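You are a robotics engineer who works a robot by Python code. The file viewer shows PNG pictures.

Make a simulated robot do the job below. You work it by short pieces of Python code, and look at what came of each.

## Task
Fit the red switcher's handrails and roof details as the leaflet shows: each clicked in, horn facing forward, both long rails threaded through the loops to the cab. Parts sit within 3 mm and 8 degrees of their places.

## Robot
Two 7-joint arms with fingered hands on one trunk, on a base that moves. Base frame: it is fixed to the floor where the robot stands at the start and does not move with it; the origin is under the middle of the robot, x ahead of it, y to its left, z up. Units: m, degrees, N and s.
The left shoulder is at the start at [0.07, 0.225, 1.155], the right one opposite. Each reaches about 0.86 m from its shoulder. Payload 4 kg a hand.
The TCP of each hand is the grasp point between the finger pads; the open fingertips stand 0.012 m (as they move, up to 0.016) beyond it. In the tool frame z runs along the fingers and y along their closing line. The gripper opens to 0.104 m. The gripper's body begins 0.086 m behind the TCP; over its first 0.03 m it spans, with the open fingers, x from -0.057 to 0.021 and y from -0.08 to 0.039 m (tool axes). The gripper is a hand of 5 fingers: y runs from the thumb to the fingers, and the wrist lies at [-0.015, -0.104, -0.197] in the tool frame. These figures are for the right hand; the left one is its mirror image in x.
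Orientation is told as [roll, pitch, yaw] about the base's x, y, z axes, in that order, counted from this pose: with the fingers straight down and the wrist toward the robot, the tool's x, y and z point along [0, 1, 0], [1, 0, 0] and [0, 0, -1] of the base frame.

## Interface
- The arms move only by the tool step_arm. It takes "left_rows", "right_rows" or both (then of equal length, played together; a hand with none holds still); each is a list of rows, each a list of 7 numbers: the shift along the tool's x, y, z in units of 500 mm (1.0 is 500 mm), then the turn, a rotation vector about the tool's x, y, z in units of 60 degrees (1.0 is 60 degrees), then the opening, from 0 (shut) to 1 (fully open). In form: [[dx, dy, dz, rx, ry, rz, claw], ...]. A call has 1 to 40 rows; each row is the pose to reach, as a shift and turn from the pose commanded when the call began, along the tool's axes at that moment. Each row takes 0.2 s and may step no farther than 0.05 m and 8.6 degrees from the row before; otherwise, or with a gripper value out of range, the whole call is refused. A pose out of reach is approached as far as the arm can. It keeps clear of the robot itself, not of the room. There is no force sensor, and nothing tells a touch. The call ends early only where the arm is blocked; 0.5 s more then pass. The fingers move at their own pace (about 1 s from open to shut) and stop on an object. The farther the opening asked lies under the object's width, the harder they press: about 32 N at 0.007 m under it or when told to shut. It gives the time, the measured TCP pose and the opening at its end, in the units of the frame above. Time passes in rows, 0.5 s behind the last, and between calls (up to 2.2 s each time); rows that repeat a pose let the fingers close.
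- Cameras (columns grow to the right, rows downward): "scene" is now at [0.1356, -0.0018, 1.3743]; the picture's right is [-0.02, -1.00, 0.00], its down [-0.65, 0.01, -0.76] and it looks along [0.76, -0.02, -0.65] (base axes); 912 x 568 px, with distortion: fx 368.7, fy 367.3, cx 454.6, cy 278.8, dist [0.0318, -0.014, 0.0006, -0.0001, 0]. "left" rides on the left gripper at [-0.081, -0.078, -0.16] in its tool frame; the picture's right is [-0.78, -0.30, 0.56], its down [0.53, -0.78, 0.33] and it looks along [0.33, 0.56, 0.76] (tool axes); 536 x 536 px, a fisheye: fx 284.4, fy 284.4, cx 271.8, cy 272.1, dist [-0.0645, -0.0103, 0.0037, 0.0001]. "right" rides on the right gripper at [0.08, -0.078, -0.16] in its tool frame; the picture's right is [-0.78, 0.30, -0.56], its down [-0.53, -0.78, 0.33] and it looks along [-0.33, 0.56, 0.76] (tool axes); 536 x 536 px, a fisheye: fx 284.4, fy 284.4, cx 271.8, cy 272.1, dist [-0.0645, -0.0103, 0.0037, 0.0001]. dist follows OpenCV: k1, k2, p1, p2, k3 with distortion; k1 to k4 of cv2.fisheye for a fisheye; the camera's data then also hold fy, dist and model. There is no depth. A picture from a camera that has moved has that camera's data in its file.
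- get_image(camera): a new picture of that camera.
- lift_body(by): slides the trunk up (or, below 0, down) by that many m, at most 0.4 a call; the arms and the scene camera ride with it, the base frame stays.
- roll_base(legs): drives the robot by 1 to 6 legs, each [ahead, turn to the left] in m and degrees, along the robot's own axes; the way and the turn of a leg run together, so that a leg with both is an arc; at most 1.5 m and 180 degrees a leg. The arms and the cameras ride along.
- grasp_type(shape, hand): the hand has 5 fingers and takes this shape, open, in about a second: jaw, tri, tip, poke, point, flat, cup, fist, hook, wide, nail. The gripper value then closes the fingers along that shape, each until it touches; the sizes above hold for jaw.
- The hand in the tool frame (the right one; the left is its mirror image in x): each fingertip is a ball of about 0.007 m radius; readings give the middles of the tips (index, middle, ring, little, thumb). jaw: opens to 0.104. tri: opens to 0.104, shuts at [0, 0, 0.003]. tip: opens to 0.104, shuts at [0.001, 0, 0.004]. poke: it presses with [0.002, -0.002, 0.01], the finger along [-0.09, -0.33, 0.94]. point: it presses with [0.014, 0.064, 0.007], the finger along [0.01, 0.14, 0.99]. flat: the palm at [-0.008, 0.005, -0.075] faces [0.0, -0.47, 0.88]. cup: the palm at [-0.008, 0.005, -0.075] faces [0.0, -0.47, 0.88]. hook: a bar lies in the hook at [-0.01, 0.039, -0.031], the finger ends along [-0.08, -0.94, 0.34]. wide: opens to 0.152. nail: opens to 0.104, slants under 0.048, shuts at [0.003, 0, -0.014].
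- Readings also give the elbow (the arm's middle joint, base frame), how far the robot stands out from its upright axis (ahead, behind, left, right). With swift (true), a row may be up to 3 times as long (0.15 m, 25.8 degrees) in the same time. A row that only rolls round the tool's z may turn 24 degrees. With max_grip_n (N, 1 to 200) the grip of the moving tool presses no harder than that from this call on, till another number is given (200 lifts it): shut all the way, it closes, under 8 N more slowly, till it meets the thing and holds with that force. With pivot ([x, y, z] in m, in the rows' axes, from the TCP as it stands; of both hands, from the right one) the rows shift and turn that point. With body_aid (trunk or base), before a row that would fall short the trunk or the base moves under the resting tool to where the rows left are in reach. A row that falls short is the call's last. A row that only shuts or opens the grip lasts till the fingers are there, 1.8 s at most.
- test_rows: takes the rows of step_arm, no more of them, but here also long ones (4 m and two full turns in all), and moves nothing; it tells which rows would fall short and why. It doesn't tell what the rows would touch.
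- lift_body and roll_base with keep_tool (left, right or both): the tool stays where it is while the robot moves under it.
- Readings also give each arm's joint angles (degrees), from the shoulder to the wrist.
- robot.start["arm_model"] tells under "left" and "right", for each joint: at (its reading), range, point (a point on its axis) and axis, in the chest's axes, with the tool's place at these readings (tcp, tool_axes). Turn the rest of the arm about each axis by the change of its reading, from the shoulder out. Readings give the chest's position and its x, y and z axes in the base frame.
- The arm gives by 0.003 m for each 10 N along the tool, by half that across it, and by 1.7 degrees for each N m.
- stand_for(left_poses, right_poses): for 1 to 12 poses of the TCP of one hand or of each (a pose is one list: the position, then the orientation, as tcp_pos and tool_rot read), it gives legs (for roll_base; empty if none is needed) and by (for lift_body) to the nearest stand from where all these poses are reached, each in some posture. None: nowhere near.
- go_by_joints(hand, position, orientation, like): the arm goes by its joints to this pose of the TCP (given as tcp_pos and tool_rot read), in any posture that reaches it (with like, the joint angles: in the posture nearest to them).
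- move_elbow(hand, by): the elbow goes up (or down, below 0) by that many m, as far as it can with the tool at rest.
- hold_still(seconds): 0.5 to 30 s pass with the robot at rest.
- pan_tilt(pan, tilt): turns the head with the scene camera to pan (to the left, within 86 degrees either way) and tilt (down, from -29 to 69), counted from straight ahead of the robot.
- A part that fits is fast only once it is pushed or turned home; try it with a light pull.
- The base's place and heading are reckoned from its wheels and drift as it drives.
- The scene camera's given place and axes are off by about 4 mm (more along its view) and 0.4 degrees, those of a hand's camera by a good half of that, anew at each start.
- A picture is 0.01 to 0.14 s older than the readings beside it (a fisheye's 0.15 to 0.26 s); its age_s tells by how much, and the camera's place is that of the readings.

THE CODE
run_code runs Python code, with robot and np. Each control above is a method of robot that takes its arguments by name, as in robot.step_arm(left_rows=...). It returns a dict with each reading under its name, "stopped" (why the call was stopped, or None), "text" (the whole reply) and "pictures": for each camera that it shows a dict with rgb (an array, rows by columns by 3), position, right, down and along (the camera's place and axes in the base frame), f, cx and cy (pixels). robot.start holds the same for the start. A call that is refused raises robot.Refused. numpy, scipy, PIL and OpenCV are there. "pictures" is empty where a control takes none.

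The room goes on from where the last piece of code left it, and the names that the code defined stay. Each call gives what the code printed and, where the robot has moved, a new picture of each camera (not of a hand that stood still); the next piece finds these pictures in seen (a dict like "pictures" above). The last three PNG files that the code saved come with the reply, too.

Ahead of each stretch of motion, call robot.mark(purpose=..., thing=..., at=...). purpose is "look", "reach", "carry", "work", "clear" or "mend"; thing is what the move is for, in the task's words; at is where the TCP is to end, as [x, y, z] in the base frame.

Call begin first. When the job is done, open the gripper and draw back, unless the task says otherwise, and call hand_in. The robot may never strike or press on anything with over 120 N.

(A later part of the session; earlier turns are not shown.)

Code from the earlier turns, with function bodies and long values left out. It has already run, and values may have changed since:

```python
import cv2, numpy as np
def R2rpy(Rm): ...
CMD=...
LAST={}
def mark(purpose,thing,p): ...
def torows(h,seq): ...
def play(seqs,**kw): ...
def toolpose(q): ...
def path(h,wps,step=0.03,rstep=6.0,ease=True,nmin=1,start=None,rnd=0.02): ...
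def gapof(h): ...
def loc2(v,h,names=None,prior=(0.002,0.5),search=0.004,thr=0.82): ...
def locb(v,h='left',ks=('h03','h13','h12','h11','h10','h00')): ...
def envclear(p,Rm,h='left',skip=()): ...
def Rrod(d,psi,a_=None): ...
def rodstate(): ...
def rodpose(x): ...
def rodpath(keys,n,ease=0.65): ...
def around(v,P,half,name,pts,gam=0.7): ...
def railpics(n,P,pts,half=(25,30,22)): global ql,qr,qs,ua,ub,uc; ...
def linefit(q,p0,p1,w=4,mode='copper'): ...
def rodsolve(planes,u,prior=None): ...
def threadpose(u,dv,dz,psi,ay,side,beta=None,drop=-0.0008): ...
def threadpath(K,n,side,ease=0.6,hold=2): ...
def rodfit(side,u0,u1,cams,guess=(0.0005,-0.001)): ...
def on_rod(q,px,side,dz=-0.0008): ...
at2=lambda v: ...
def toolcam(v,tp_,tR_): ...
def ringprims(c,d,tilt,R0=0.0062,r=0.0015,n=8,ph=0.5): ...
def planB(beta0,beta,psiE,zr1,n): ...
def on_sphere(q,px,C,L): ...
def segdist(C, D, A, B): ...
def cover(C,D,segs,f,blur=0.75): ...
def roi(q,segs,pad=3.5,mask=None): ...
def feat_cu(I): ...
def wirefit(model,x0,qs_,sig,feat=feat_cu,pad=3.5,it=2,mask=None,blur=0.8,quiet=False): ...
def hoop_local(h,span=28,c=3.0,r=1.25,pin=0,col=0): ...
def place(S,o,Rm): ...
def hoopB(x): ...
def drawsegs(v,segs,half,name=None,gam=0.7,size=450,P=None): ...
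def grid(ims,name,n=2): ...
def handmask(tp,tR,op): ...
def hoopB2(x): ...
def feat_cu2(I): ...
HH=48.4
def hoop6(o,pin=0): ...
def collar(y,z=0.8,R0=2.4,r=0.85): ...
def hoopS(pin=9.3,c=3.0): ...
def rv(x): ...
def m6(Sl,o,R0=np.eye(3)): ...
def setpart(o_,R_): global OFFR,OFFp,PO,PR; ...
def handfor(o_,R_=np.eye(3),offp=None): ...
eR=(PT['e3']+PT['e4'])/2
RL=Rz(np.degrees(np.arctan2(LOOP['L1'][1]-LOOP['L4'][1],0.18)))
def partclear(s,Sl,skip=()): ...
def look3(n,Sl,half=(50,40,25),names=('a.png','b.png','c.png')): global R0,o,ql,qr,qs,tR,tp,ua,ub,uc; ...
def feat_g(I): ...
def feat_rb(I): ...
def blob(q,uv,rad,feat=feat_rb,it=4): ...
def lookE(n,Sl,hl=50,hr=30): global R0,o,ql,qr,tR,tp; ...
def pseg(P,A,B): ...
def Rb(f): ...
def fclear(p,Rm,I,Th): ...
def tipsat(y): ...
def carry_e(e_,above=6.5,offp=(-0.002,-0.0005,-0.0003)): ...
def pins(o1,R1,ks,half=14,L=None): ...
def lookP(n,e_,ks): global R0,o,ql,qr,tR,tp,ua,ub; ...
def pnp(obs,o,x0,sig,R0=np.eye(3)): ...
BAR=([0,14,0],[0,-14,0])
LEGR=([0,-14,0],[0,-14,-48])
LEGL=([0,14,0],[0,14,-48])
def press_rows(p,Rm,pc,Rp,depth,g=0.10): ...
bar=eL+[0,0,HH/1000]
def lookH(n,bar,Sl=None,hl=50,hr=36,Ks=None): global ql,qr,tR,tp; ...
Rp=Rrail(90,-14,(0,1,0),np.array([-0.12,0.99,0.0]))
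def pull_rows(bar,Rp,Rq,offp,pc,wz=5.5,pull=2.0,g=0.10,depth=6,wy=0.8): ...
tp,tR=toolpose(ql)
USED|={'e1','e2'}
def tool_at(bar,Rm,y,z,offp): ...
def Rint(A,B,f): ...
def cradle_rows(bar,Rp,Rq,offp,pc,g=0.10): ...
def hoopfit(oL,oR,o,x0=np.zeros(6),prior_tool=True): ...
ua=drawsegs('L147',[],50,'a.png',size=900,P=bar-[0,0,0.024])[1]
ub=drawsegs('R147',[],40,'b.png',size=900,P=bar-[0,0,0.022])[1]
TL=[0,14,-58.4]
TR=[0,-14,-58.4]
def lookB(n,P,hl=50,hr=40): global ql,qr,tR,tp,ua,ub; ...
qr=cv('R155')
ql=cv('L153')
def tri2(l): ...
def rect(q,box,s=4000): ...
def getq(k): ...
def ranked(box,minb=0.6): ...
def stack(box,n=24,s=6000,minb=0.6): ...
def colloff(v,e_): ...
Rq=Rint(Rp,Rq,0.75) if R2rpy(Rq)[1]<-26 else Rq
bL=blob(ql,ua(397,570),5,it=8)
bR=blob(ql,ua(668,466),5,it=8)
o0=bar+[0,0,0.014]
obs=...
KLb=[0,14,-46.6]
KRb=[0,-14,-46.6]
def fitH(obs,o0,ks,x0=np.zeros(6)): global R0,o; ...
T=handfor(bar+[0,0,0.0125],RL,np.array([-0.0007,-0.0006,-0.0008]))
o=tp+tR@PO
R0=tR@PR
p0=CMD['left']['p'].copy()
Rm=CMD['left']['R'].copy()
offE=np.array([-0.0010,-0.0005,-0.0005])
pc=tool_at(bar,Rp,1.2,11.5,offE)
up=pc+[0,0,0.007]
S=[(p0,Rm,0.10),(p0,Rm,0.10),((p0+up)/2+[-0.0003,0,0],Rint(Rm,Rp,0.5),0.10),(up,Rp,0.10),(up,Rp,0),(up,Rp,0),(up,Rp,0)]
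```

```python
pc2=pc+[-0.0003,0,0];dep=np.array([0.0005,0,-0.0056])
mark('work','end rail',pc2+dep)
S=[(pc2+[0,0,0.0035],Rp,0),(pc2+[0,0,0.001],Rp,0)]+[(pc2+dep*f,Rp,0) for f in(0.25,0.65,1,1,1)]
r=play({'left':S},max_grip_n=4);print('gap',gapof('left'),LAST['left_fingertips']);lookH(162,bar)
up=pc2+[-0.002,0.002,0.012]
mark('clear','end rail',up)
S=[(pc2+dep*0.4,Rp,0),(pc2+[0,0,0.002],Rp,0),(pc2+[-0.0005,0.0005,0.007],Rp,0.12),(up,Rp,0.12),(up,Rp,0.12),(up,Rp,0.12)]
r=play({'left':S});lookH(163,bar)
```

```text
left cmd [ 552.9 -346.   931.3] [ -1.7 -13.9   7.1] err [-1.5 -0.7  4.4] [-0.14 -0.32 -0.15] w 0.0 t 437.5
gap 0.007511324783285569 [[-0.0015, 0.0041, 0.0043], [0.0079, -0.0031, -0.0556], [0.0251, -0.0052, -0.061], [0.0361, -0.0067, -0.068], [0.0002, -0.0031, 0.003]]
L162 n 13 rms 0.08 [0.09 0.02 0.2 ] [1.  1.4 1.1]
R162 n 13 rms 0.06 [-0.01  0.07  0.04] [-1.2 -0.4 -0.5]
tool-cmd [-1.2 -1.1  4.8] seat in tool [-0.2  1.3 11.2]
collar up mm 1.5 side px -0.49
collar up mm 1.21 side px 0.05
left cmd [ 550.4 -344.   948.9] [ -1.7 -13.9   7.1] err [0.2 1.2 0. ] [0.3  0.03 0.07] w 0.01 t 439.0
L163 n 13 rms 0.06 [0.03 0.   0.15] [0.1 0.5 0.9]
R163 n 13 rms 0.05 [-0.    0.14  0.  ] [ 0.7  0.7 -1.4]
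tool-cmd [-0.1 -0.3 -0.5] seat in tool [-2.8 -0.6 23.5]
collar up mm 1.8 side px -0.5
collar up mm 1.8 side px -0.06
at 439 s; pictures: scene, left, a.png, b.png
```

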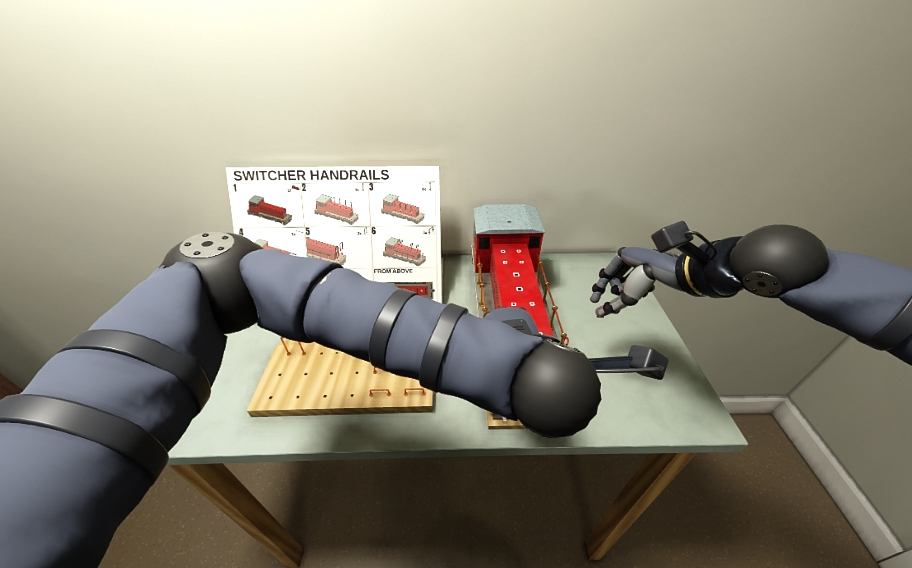

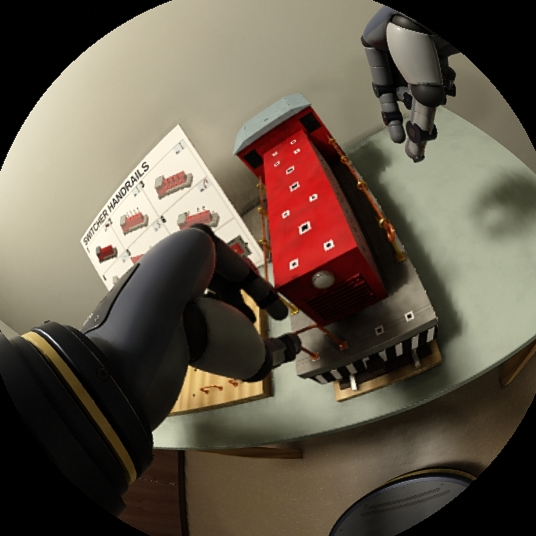

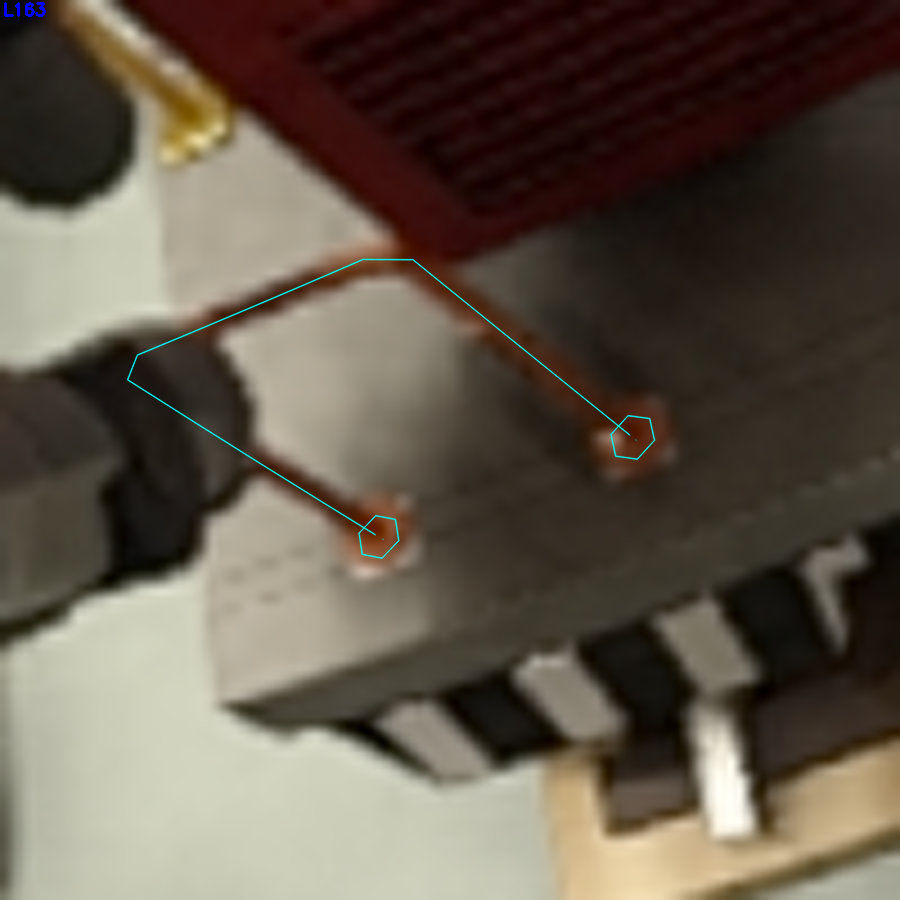

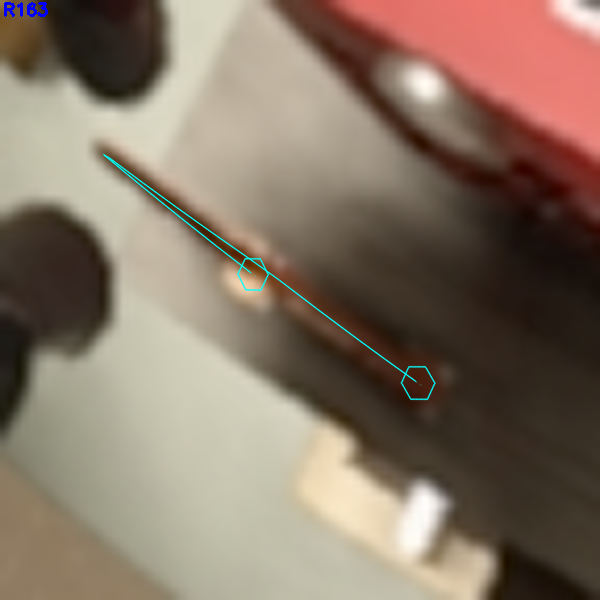

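```python
bH=np.array([0.6742,0.0262,0.8172+HH/1000]);offB=np.array([-0.0014,-0.0005,-0.0007])
pg=tool_at(bH,Rq,0.9,6.6,offB);pre=pg-Rq[:,2]*0.012
p0=CMD['left']['p'].copy()
wp=[(np.array([0.548,-0.31,0.962]),None,0.15),(np.array([0.575,-0.22,0.958]),Rint(Rp,Rq,0.5),0.15),(pre+[-0.014,-0.035,0.03],Rq,0.15),(pre,Rq,0.15)]
S=path('left',wp,step=0.04)+[(pre,Rq,0.15)]*2
print(len(S));print([min(v for k,v in envclear(p,Rm).items() if k not in('hoops','parts')) for p,Rm,g in S]);print(robot.test_rows(left_rows=torows('left',S))['text'][:200])
```

```text
16
[18, 33, 40, 56, 85, 116, 113, 105, 98, 91, 84, 73, 60, 52, 52, 52]
every row is in reach
left fingertips at the last pose, as now bent (base frame): [[0.661, 0.163, 0.884], [0.624, 0.163, 0.924], [0.612, 0.177, 0.93], [0.604, 0.187, 0.934], [0.637, 0.156, 0.874]]
at 439 s; pictures: scene
```

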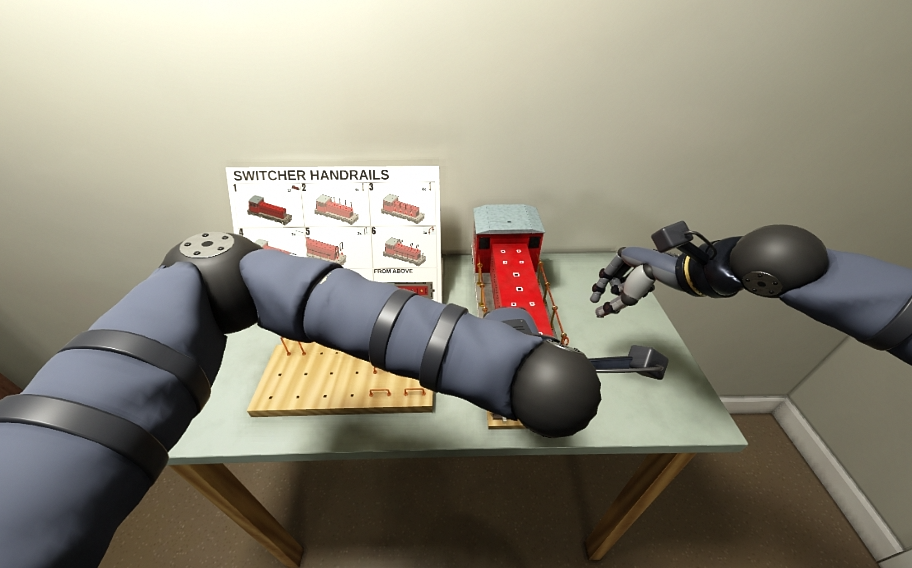

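```python
mark('reach','second end rail',pre)
r=play({'left':S})
ql=locb('L164',ks=('h03','h13','h12','h11','h02','h01'));tp,tR=toolpose(ql);print('tool-cmd',((tp-CMD['left']['p'])*1000).round(1),'bar in tool',(tR.T@(bH-tp)*1000).round(1))
drawsegs('L164',place(hoopS(0.1),bH,RL),50,'a.png',size=900)
```

```text
left cmd [667.2  27.4 882.9] [ -3.  -23.6   7.5] err [-0.3  0.9 -0.6] [-0.09  0.16 -0.15] w 0.0137 t 442.3
h03 [ 0.12 -0.32] h13 [-0.06  0.04] h12 [-0.27  0.14] h11 [-0.44  0.11] h02 [-0.53  0.18] h01 [-0.56  0.42] 
L164 [g1a:0.35] [g1b:0.37] [g2a:0.37]
L164 n 6 rms 0.14 [ 0.19 -0.05 -0.02] [-0.3 -0.2 -1. ]
tool-cmd [-2.5 -0.7 -1.8] bar in tool [-0.8  2.3 18. ]
at 442 s; pictures: scene, left, a.png
```

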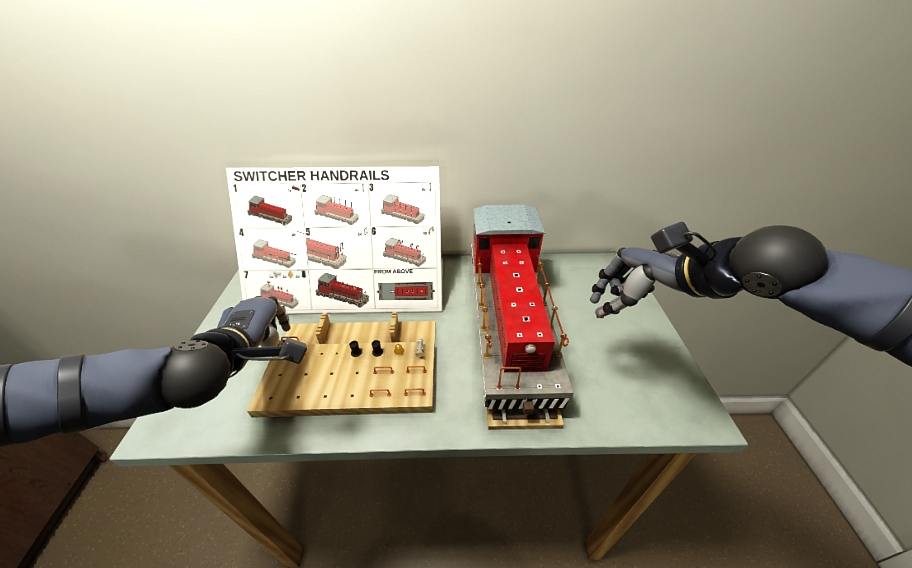

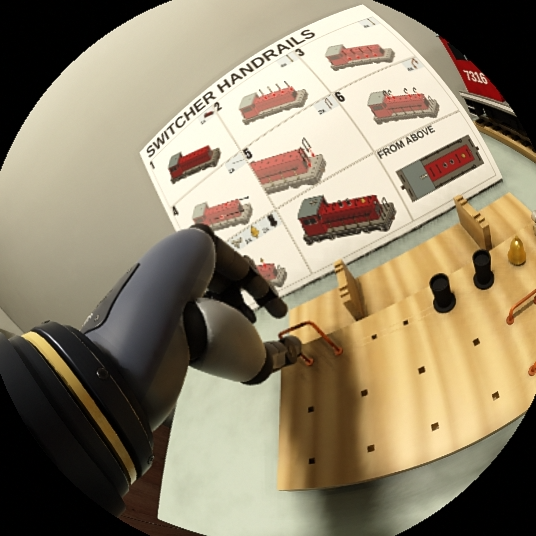

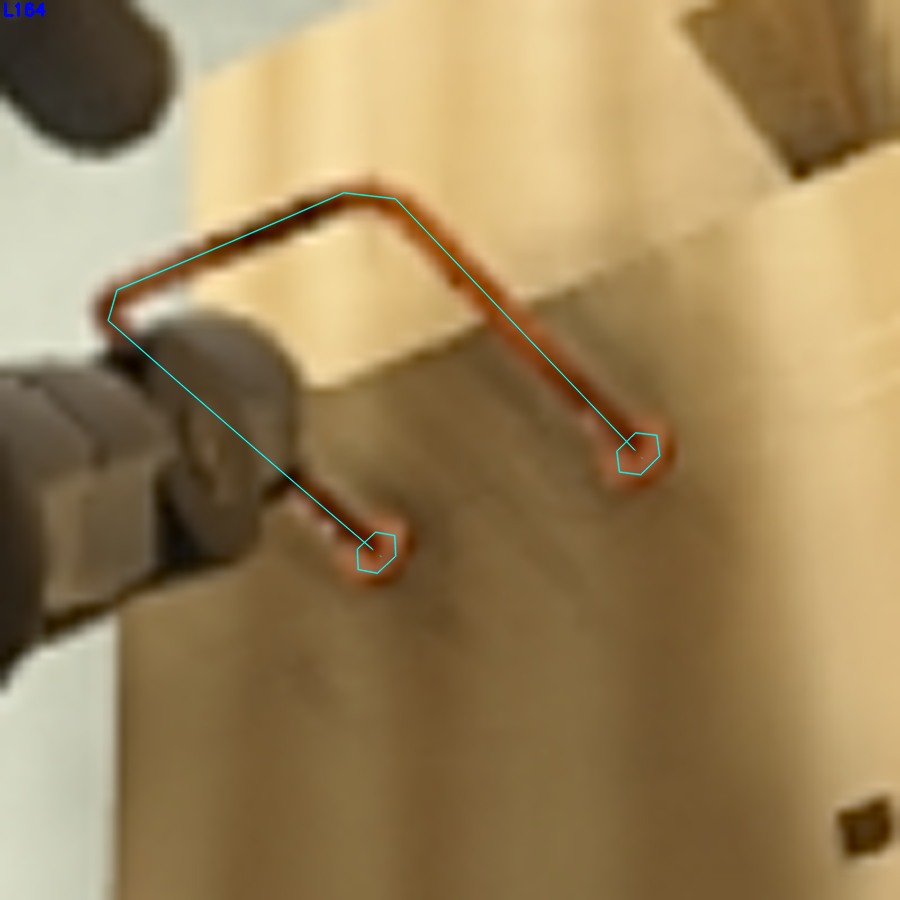

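```python
qs=loc2('S164','scene',prior=(0.001,0.06));qr=loc2('R164','right')
drawsegs('S164',[],75,'a.png',size=1050,P=np.array([0.66,-0.378,0.91]));drawsegs('R164',[],130,'b.png',size=1040,P=np.array([0.66,-0.378,0.91]))
offB=np.array([-0.0022,-0.0007,-0.0014]);pg=tool_at(bH,Rq,0.9,6.5,offB);p0=CMD['left']['p'].copy()
A=[((p0+pg)/2,Rq,0.12),(pg,Rq,0.10),(pg,Rq,0.10),(pg,Rq,0),(pg,Rq,0),(pg,Rq,0)]+[(pg+[0,0,z/1000],Rq,0) for z in(3,9,17,25)]
barR=eR+[0,0,HH/1000];Re=rv([0,0,-1.5])@Rq
T=(tool_at(barR+[0,0,0.0165],Re,1.2,5.5,offE),Re,0)
wp=[(pg+[-0.014,-0.03,0.055],None,0),(np.array([0.565,-0.22,0.958]),Re,0),(np.array([0.532,-0.30,0.962]),Re,0),(np.array([0.532,-0.375,0.960]),Re,0),(T[0]+[-0.008,0.004,0.008],Re,0),T]
B=path('left',wp,step=0.04,start=A[-1])+[T]*3
print(len(A),len(B),robot.test_rows(left_rows=torows('left',A+B))['text'][:300])
for p,Rm,g in B: print((p*1000).round(0),{k:v for k,v in envclear(p,Rm).items() if v<25})
```

```text
S164 n 12 rms 0.06 [-0.02 -0.   -0.01] [ 0.5  0.  -0.1]
R164 n 13 rms 0.05 [-0.07  0.18 -0.01] [ 1.   0.9 -1.8]
10 20 every row is in reach
left fingertips at the last pose, as now bent (base frame): [[0.637, -0.286, 0.949], [0.6, -0.286, 0.988], [0.588, -0.271, 0.994], [0.581, -0.262, 0.998], [0.611, -0.293, 0.937]]
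[669.  19. 906.] {}
[663.   7. 918.] {}
[655. -11. 929.] {}
[644. -37. 932.] {}
[631. -66. 936.] {}
[618. -98. 941.] {}
[ 603. -132.  946.] {}
[ 588. -167.  951.] {}
[ 573. -202.  956.] {}
[ 558. -238.  959.] {}
[ 544. -272.  961.] {}
[ 532. -305.  962.] {}
[ 532. -337.  961.] {}
[ 532. -365.  960.] {}
[ 538. -387.  958.] {'lamp': 23}
[ 545. -404.  955.] {'hood': 21, 'lamp': 21}
[ 553. -408.  947.] {'hood': 11, 'lamp': 17}
[ 553. -408.  947.] {'hood': 11, 'lamp': 17}
[ 553. -408.  947.] {'hood': 11, 'lamp': 17}
[ 553. -408.  947.] {'hood': 11, 'lamp': 17}
at 442 s; pictures: scene, a.png, b.png
```

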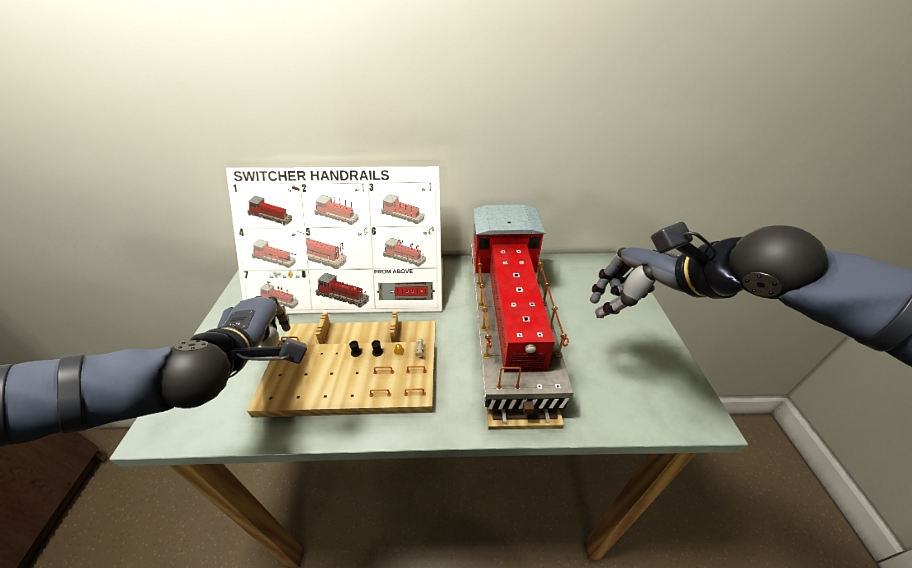

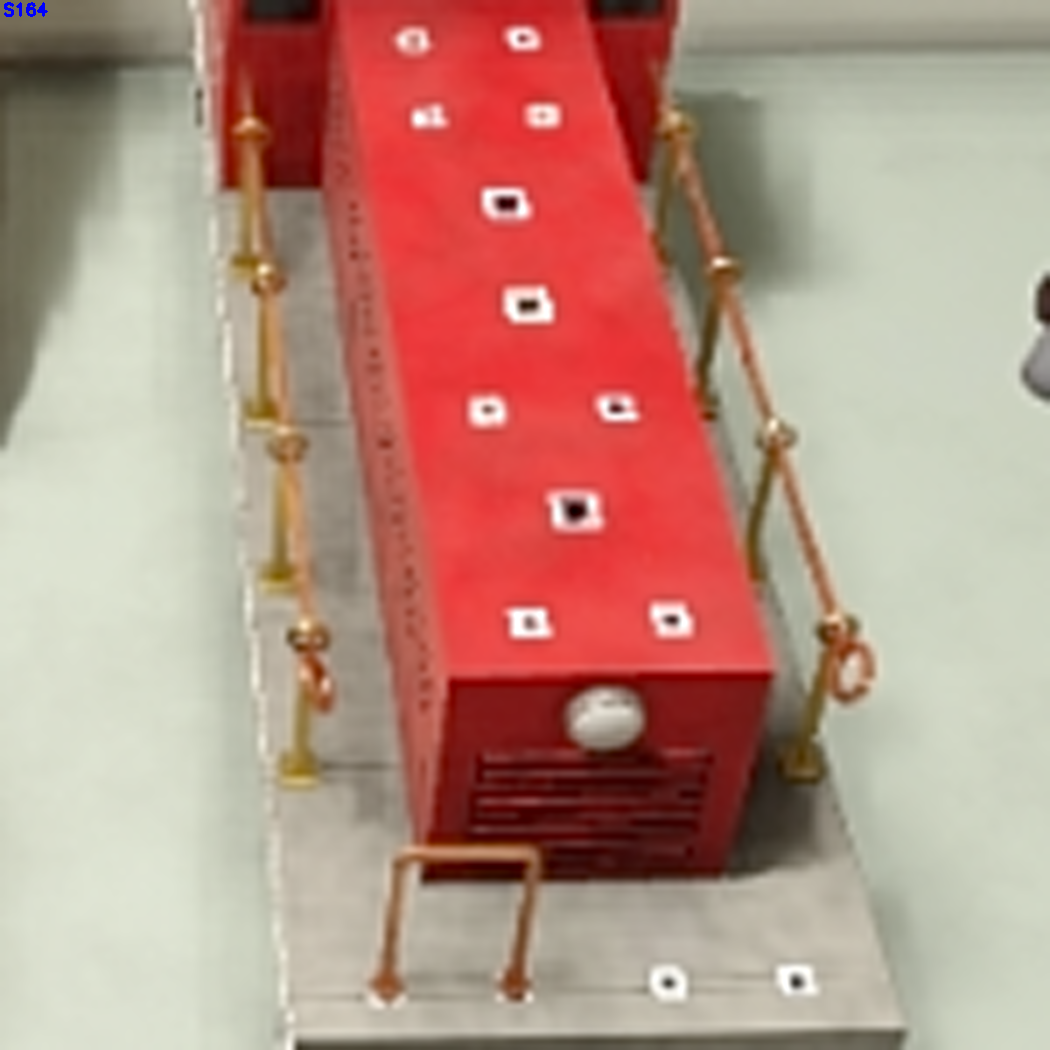

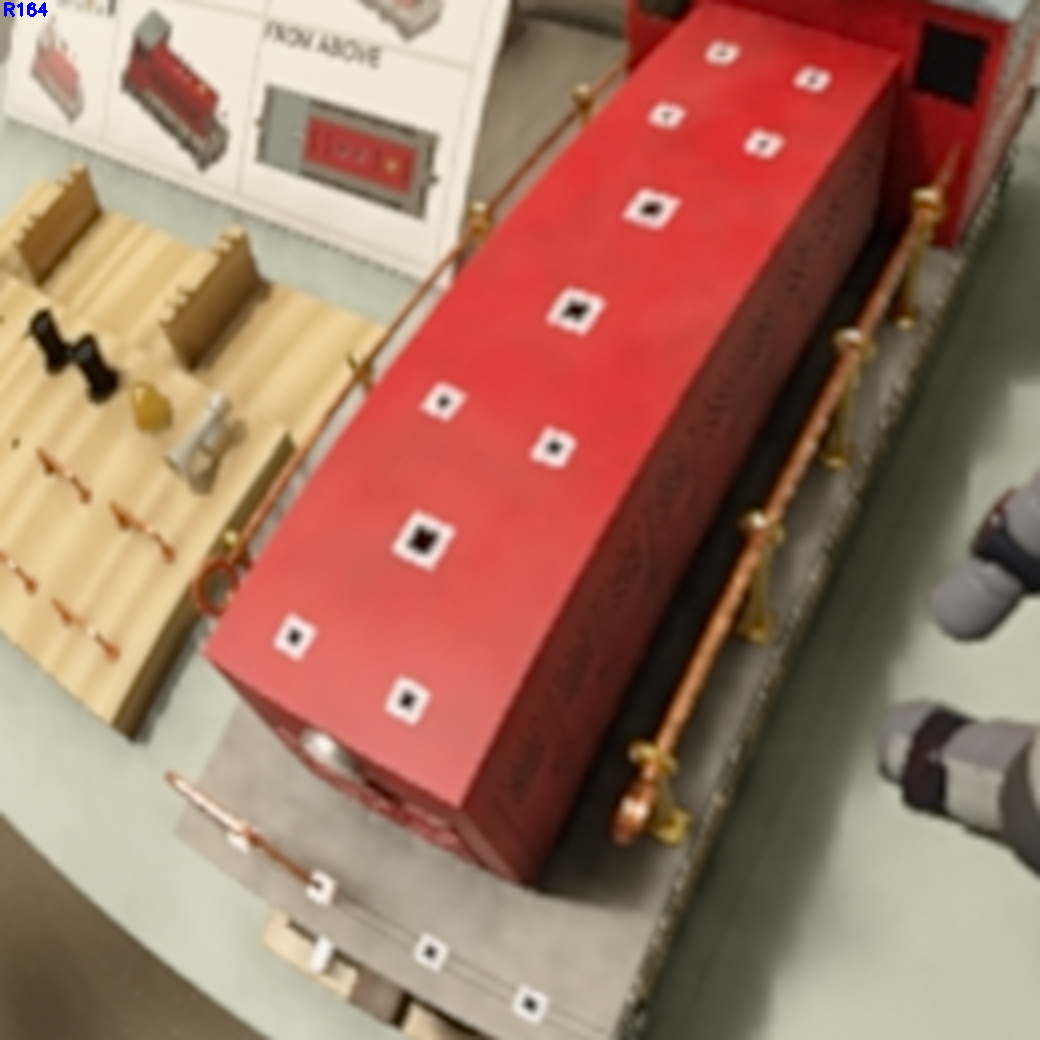

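```python
mark('reach','second end rail',pg)
r=play({'left':A[:6]},max_grip_n=4);g_=gapof('left');print('gap',g_,LAST['left_fingertips'])
if 0.0122<g_<0.0175:
    mark('carry','second end rail',T[0])
    r=play({'left':A[6:]+B},max_grip_n=4);print('gap',gapof('left'))
    lookB(165,barR-[0,0,0.018])
```

```text
left cmd [672.9  27.6 872.5] [ -3.  -23.6   7.5] err [-1.1  1.1 -0.1] [0.01 0.07 0.09] w 0.0001 t 444.3
gap 0.013021136663133523 [[-0.0013, 0.007, 0.0037], [0.0084, -0.0027, -0.0531], [0.0235, -0.0072, -0.0596], [0.0354, -0.0084, -0.0661], [0.0004, -0.0059, 0.0032]]
left cmd [ 553.3 -407.9  947.1] [ -3.  -23.6   6. ] err [ 0.4 -0.1 -1.4] [ 0.03 -0.13 -0.01] w 0.0001 t 449.3
gap 0.013021136663133523
L165 n 7 rms 0.13 [-0.09 -0.3   0.14] [ 0.4 -0.8  0.4]
R165 n 11 rms 0.04 [-0.04  0.18 -0.03] [ 0.5  1.  -0.9]
tool-cmd [-1.4 -0.4 -0.6]
at 449 s; pictures: scene, left, a.png, b.png
```

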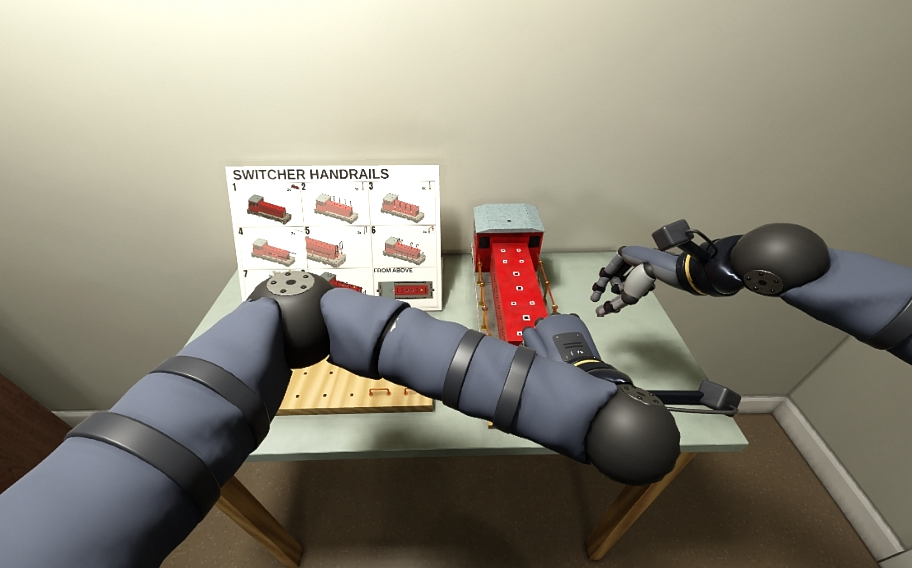

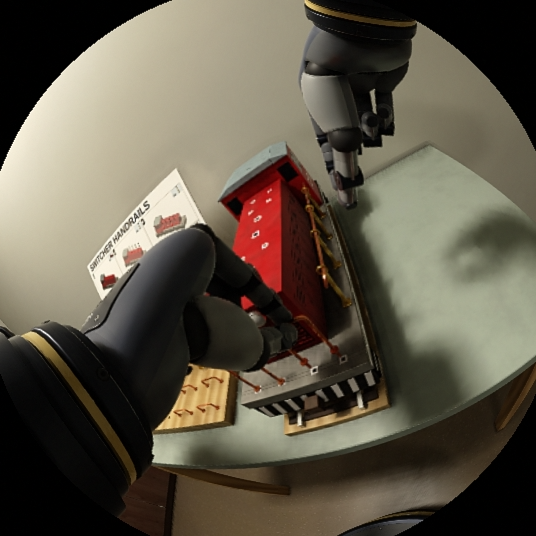

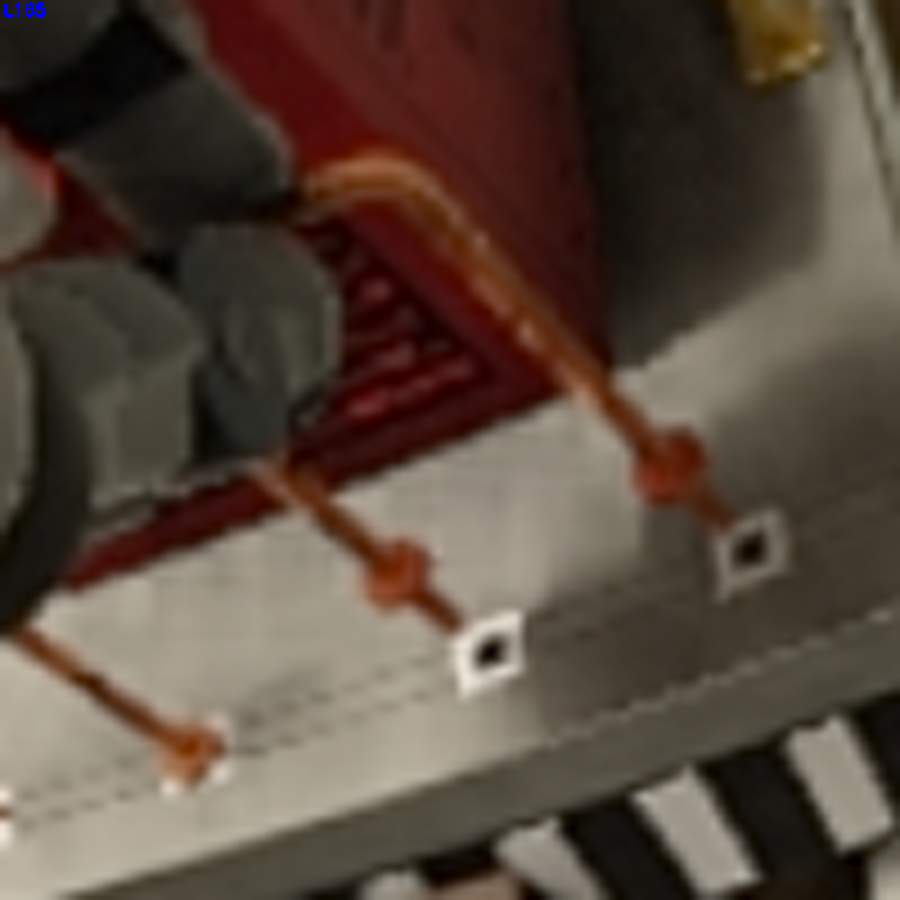

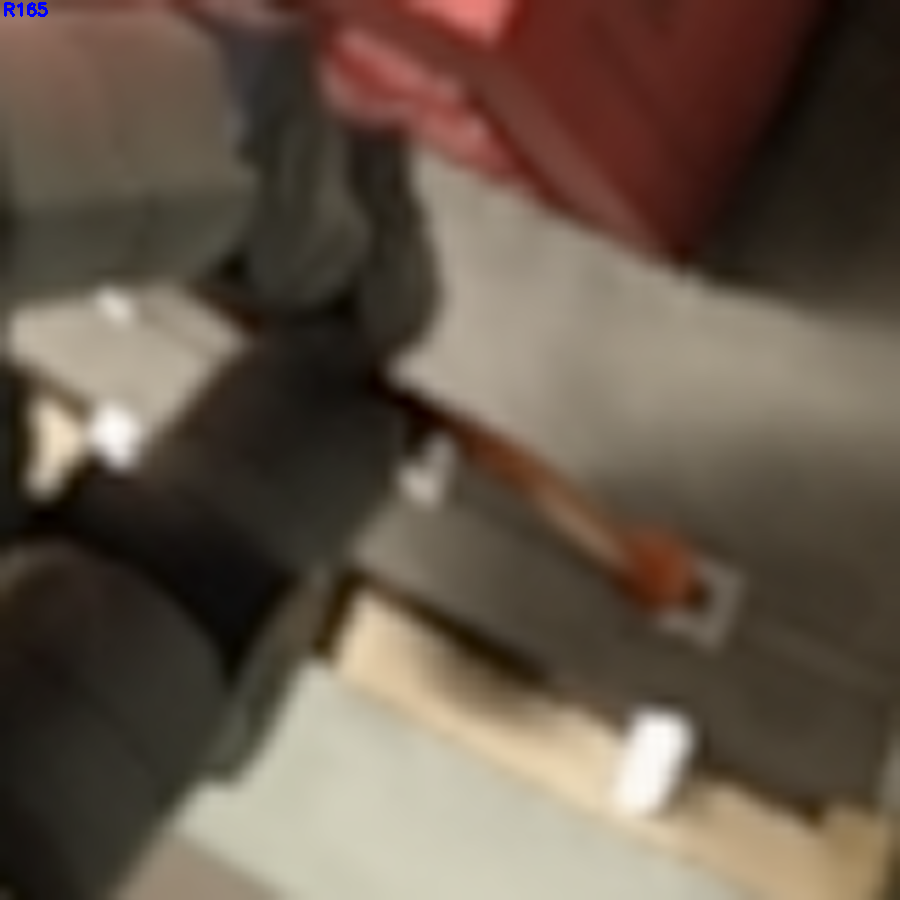

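```python
bL=blob(ql,ua(397,573),5,it=8);bR=blob(ql,ua(668,465),5,it=8);cR=blob(qr,ub(660,570),4.5,it=8);print(cR,ub(660,570))
o0=barR+[0,0,0.015]
obs=[(ql,KLb,bL,0.3),(ql,KRb,bR,0.3),(ql,LEGL,ua(295,492),0.4),(ql,LEGR,ua(550,345),0.4),(ql,BAR,ua(330,183),0.6),(ql,TL,ua(460,623),0.6),(ql,TR,ua(725,522),0.8),
(qr,BAR,ub(430,412),0.35),(qr,BAR,ub(225,303),0.5),(qr,LEGR,ub(570,503),0.35),(qr,KRb,cR,0.3)]
fitH(obs,o0,['e3','e4'])
sg=place(hoopS(10.5),o,R0);drawsegs('L165',sg,50,'a.png',size=900);drawsegs('R165',sg,36,'b.png',size=900)
```

```text
[153.5847 405.3867] [154.2111 405.2111]
pnp [ 1.16 -0.21  1.11 -0.23  1.71 -0.27] sd [0.23 0.51 0.42 0.64 0.39 0.66] res [-0.   0.4 -1.4 -1.3  0.8  0.5 -1.4  0.3  1.4  0.2  0.6 -0.4  1.2 -0.4 -0.   0.2]
e3 [-0.53 -0.44  5.58] e4 [-0.66 -0.44  5.7 ] rot [-0.23  1.7  -0.39]
in tool [-1.3  2.5  6.3] dir [0.995 0.1   0.001]
at 449 s; pictures: a.png, b.png
```

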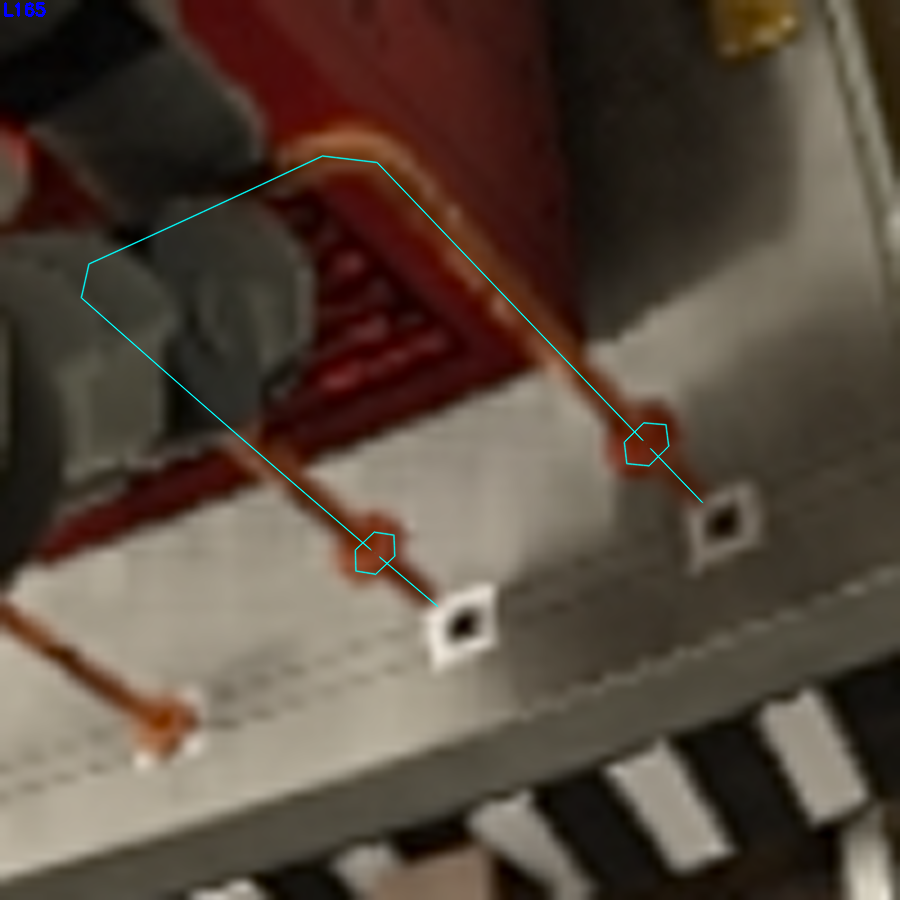

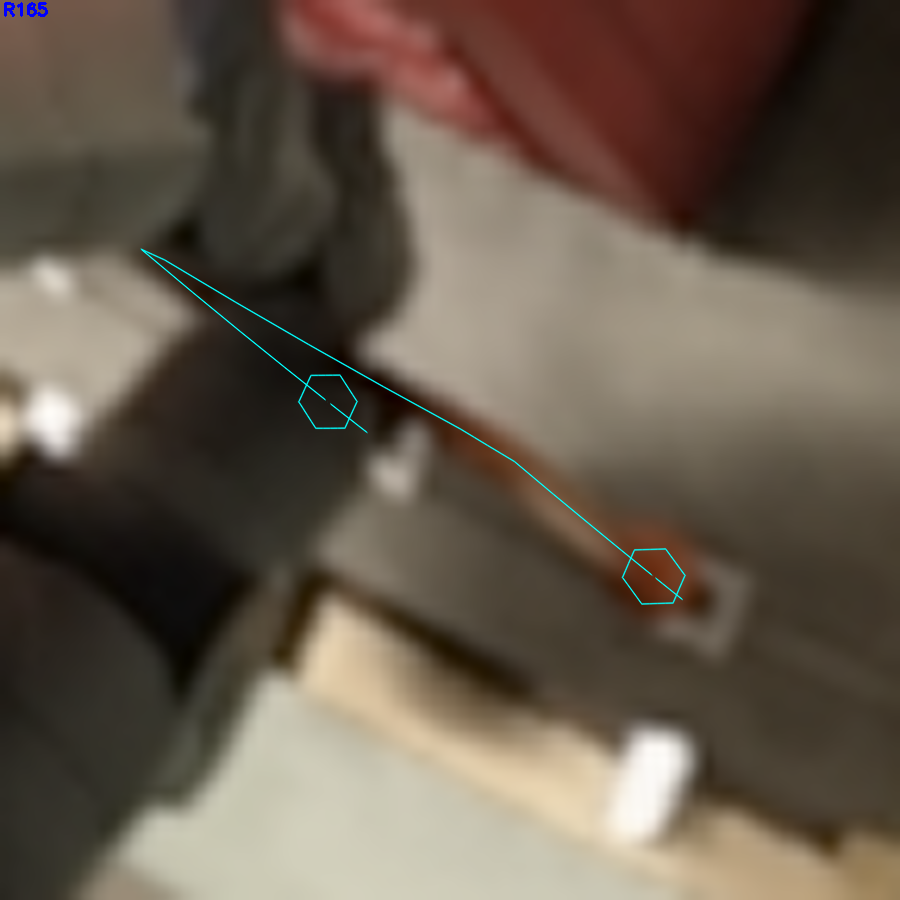

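```python
T=handfor(barR+[0,0,0.0122],RL,np.array([-0.0014,-0.0004,-0.0008]));print((T[0]*1000).round(1),R2rpy(T[1]))
mark('carry','second end rail',T[0])
r=play({'left':[T]*4},max_grip_n=4);print('gap',gapof('left'));lookB(166,barR-[0,0,0.020])
o=tp+tR@PO;R0=tR@PR;pins(o,R0,['e3','e4'])
```

```text
[ 551.9 -407.7  943.2] [ -2.9749 -25.2864   6.2788]
left cmd [ 551.9 -407.7  943.2] [ -3.  -25.3   6.3] err [-0.5  0.9 -0.3] [-0.3   0.05 -0.32] w 0.0001 t 450.2
gap 0.013021136663133523
L166 n 3 rms 0.01 [-0.1  -0.02  0.06] [ 0.   0.1 -0.4]
R166 n 11 rms 0.05 [-0.08  0.18 -0.05] [ 1.   0.8 -1. ]
tool-cmd [-1.3 -0.  -1.2]
e3 [ 0.06 -0.29  1.21] e4 [-0.1  -0.29  1.49] rot [-0.59  0.13 -0.46]
at 450 s; pictures: scene, left, a.png, b.png
```

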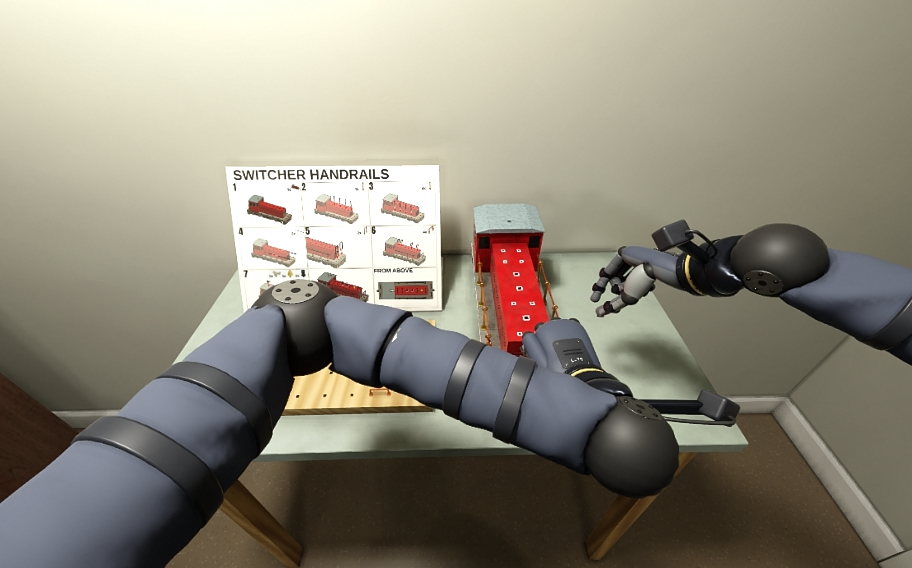

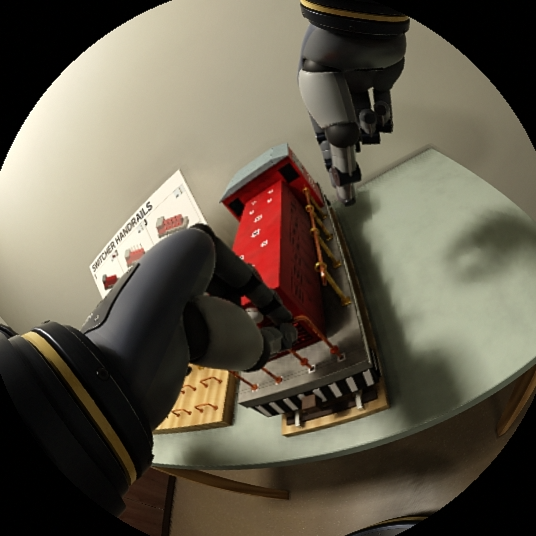

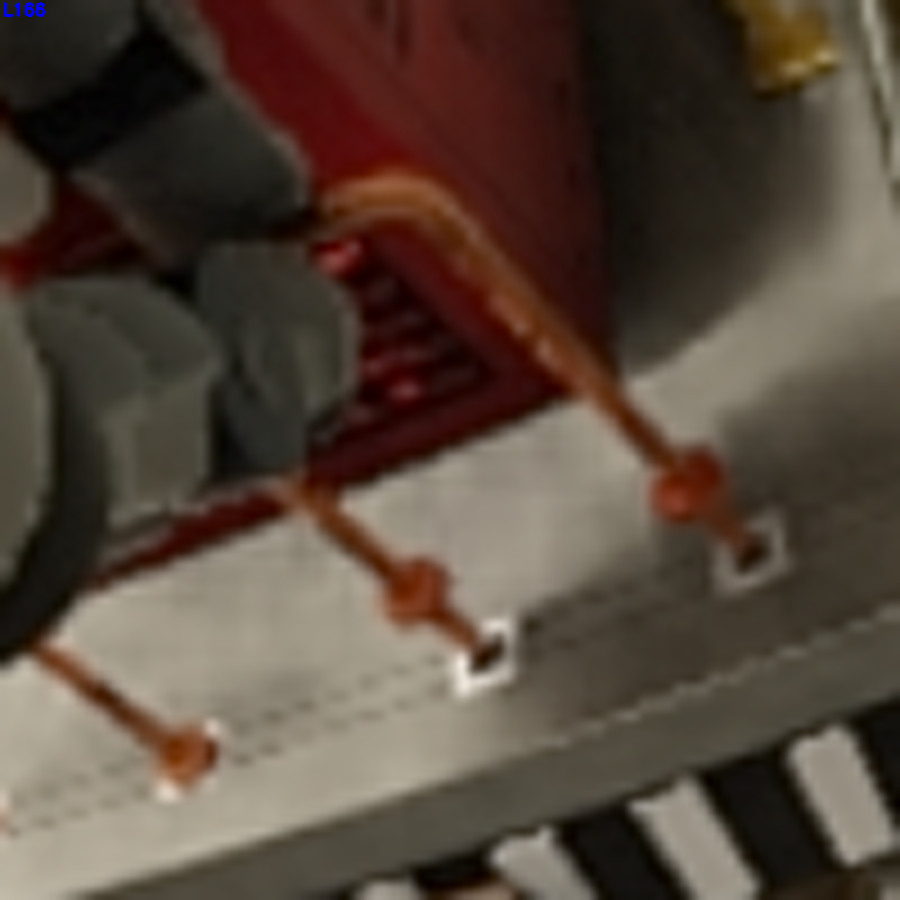

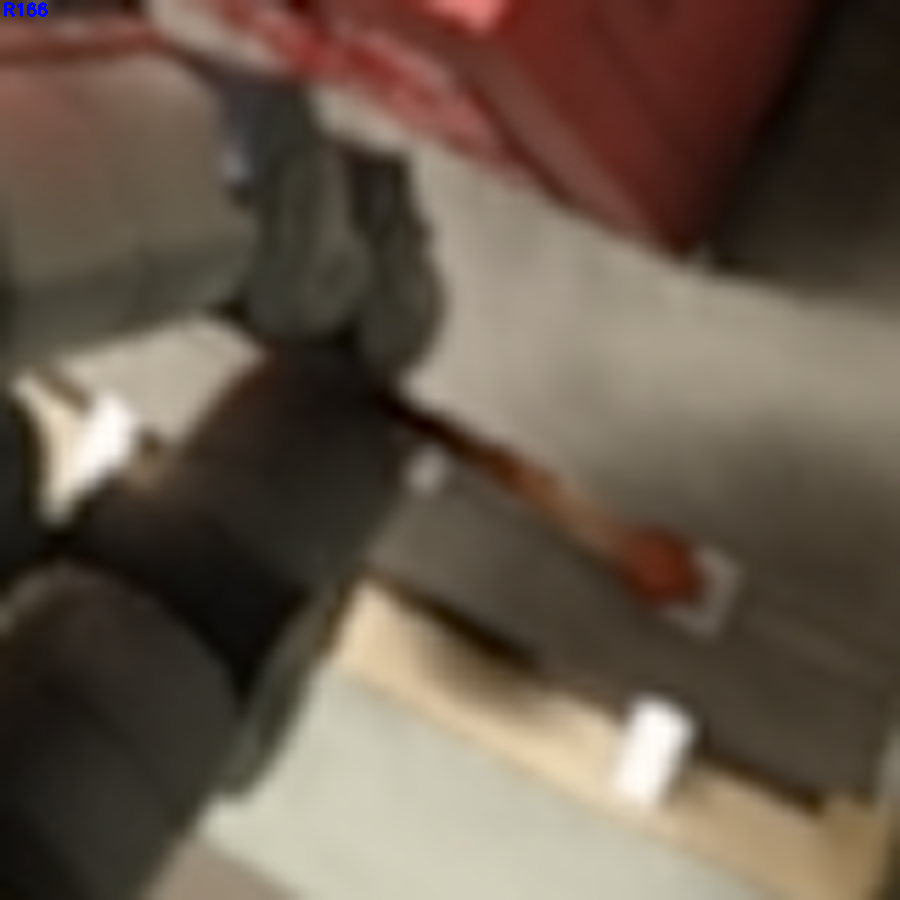

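```python
p0=CMD['left']['p'].copy()+[0,0.0001,0];Rm=CMD['left']['R'].copy()
mark('carry','second end rail',p0-[0,0,0.0095])
r=play({'left':[(p0-[0,0,z/1000],Rm,0) for z in(1.5,4,7,9.5,9.5,9.5)]},max_grip_n=4);print('gap',gapof('left'));USED.extend(['e3','e4']) if isinstance(USED,list) else USED.update(['e3','e4']);lookH(167,barR)
```

```text
left cmd [ 551.9 -407.6  933.7] [ -3.  -25.3   6.3] err [-0.2  0.5 -0.3] [ 0.05  0.19 -0.05] w 0.0001 t 451.5
gap 0.013021136663133523
L167 n 5 rms 0.07 [-0.14 -0.17  0.04] [-0.4 -0.7 -0.9]
R167 n 11 rms 0.05 [0.01 0.1  0.02] [ 0.6  0.6 -1.3]
tool-cmd [-1.5 -1.2 -1.5] seat in tool [-0.5  1.8  8.1]
collar up mm 2.66 side px -0.65
collar up mm 2.53 side px -0.55
at 452 s; pictures: scene, left, a.png, b.png
```

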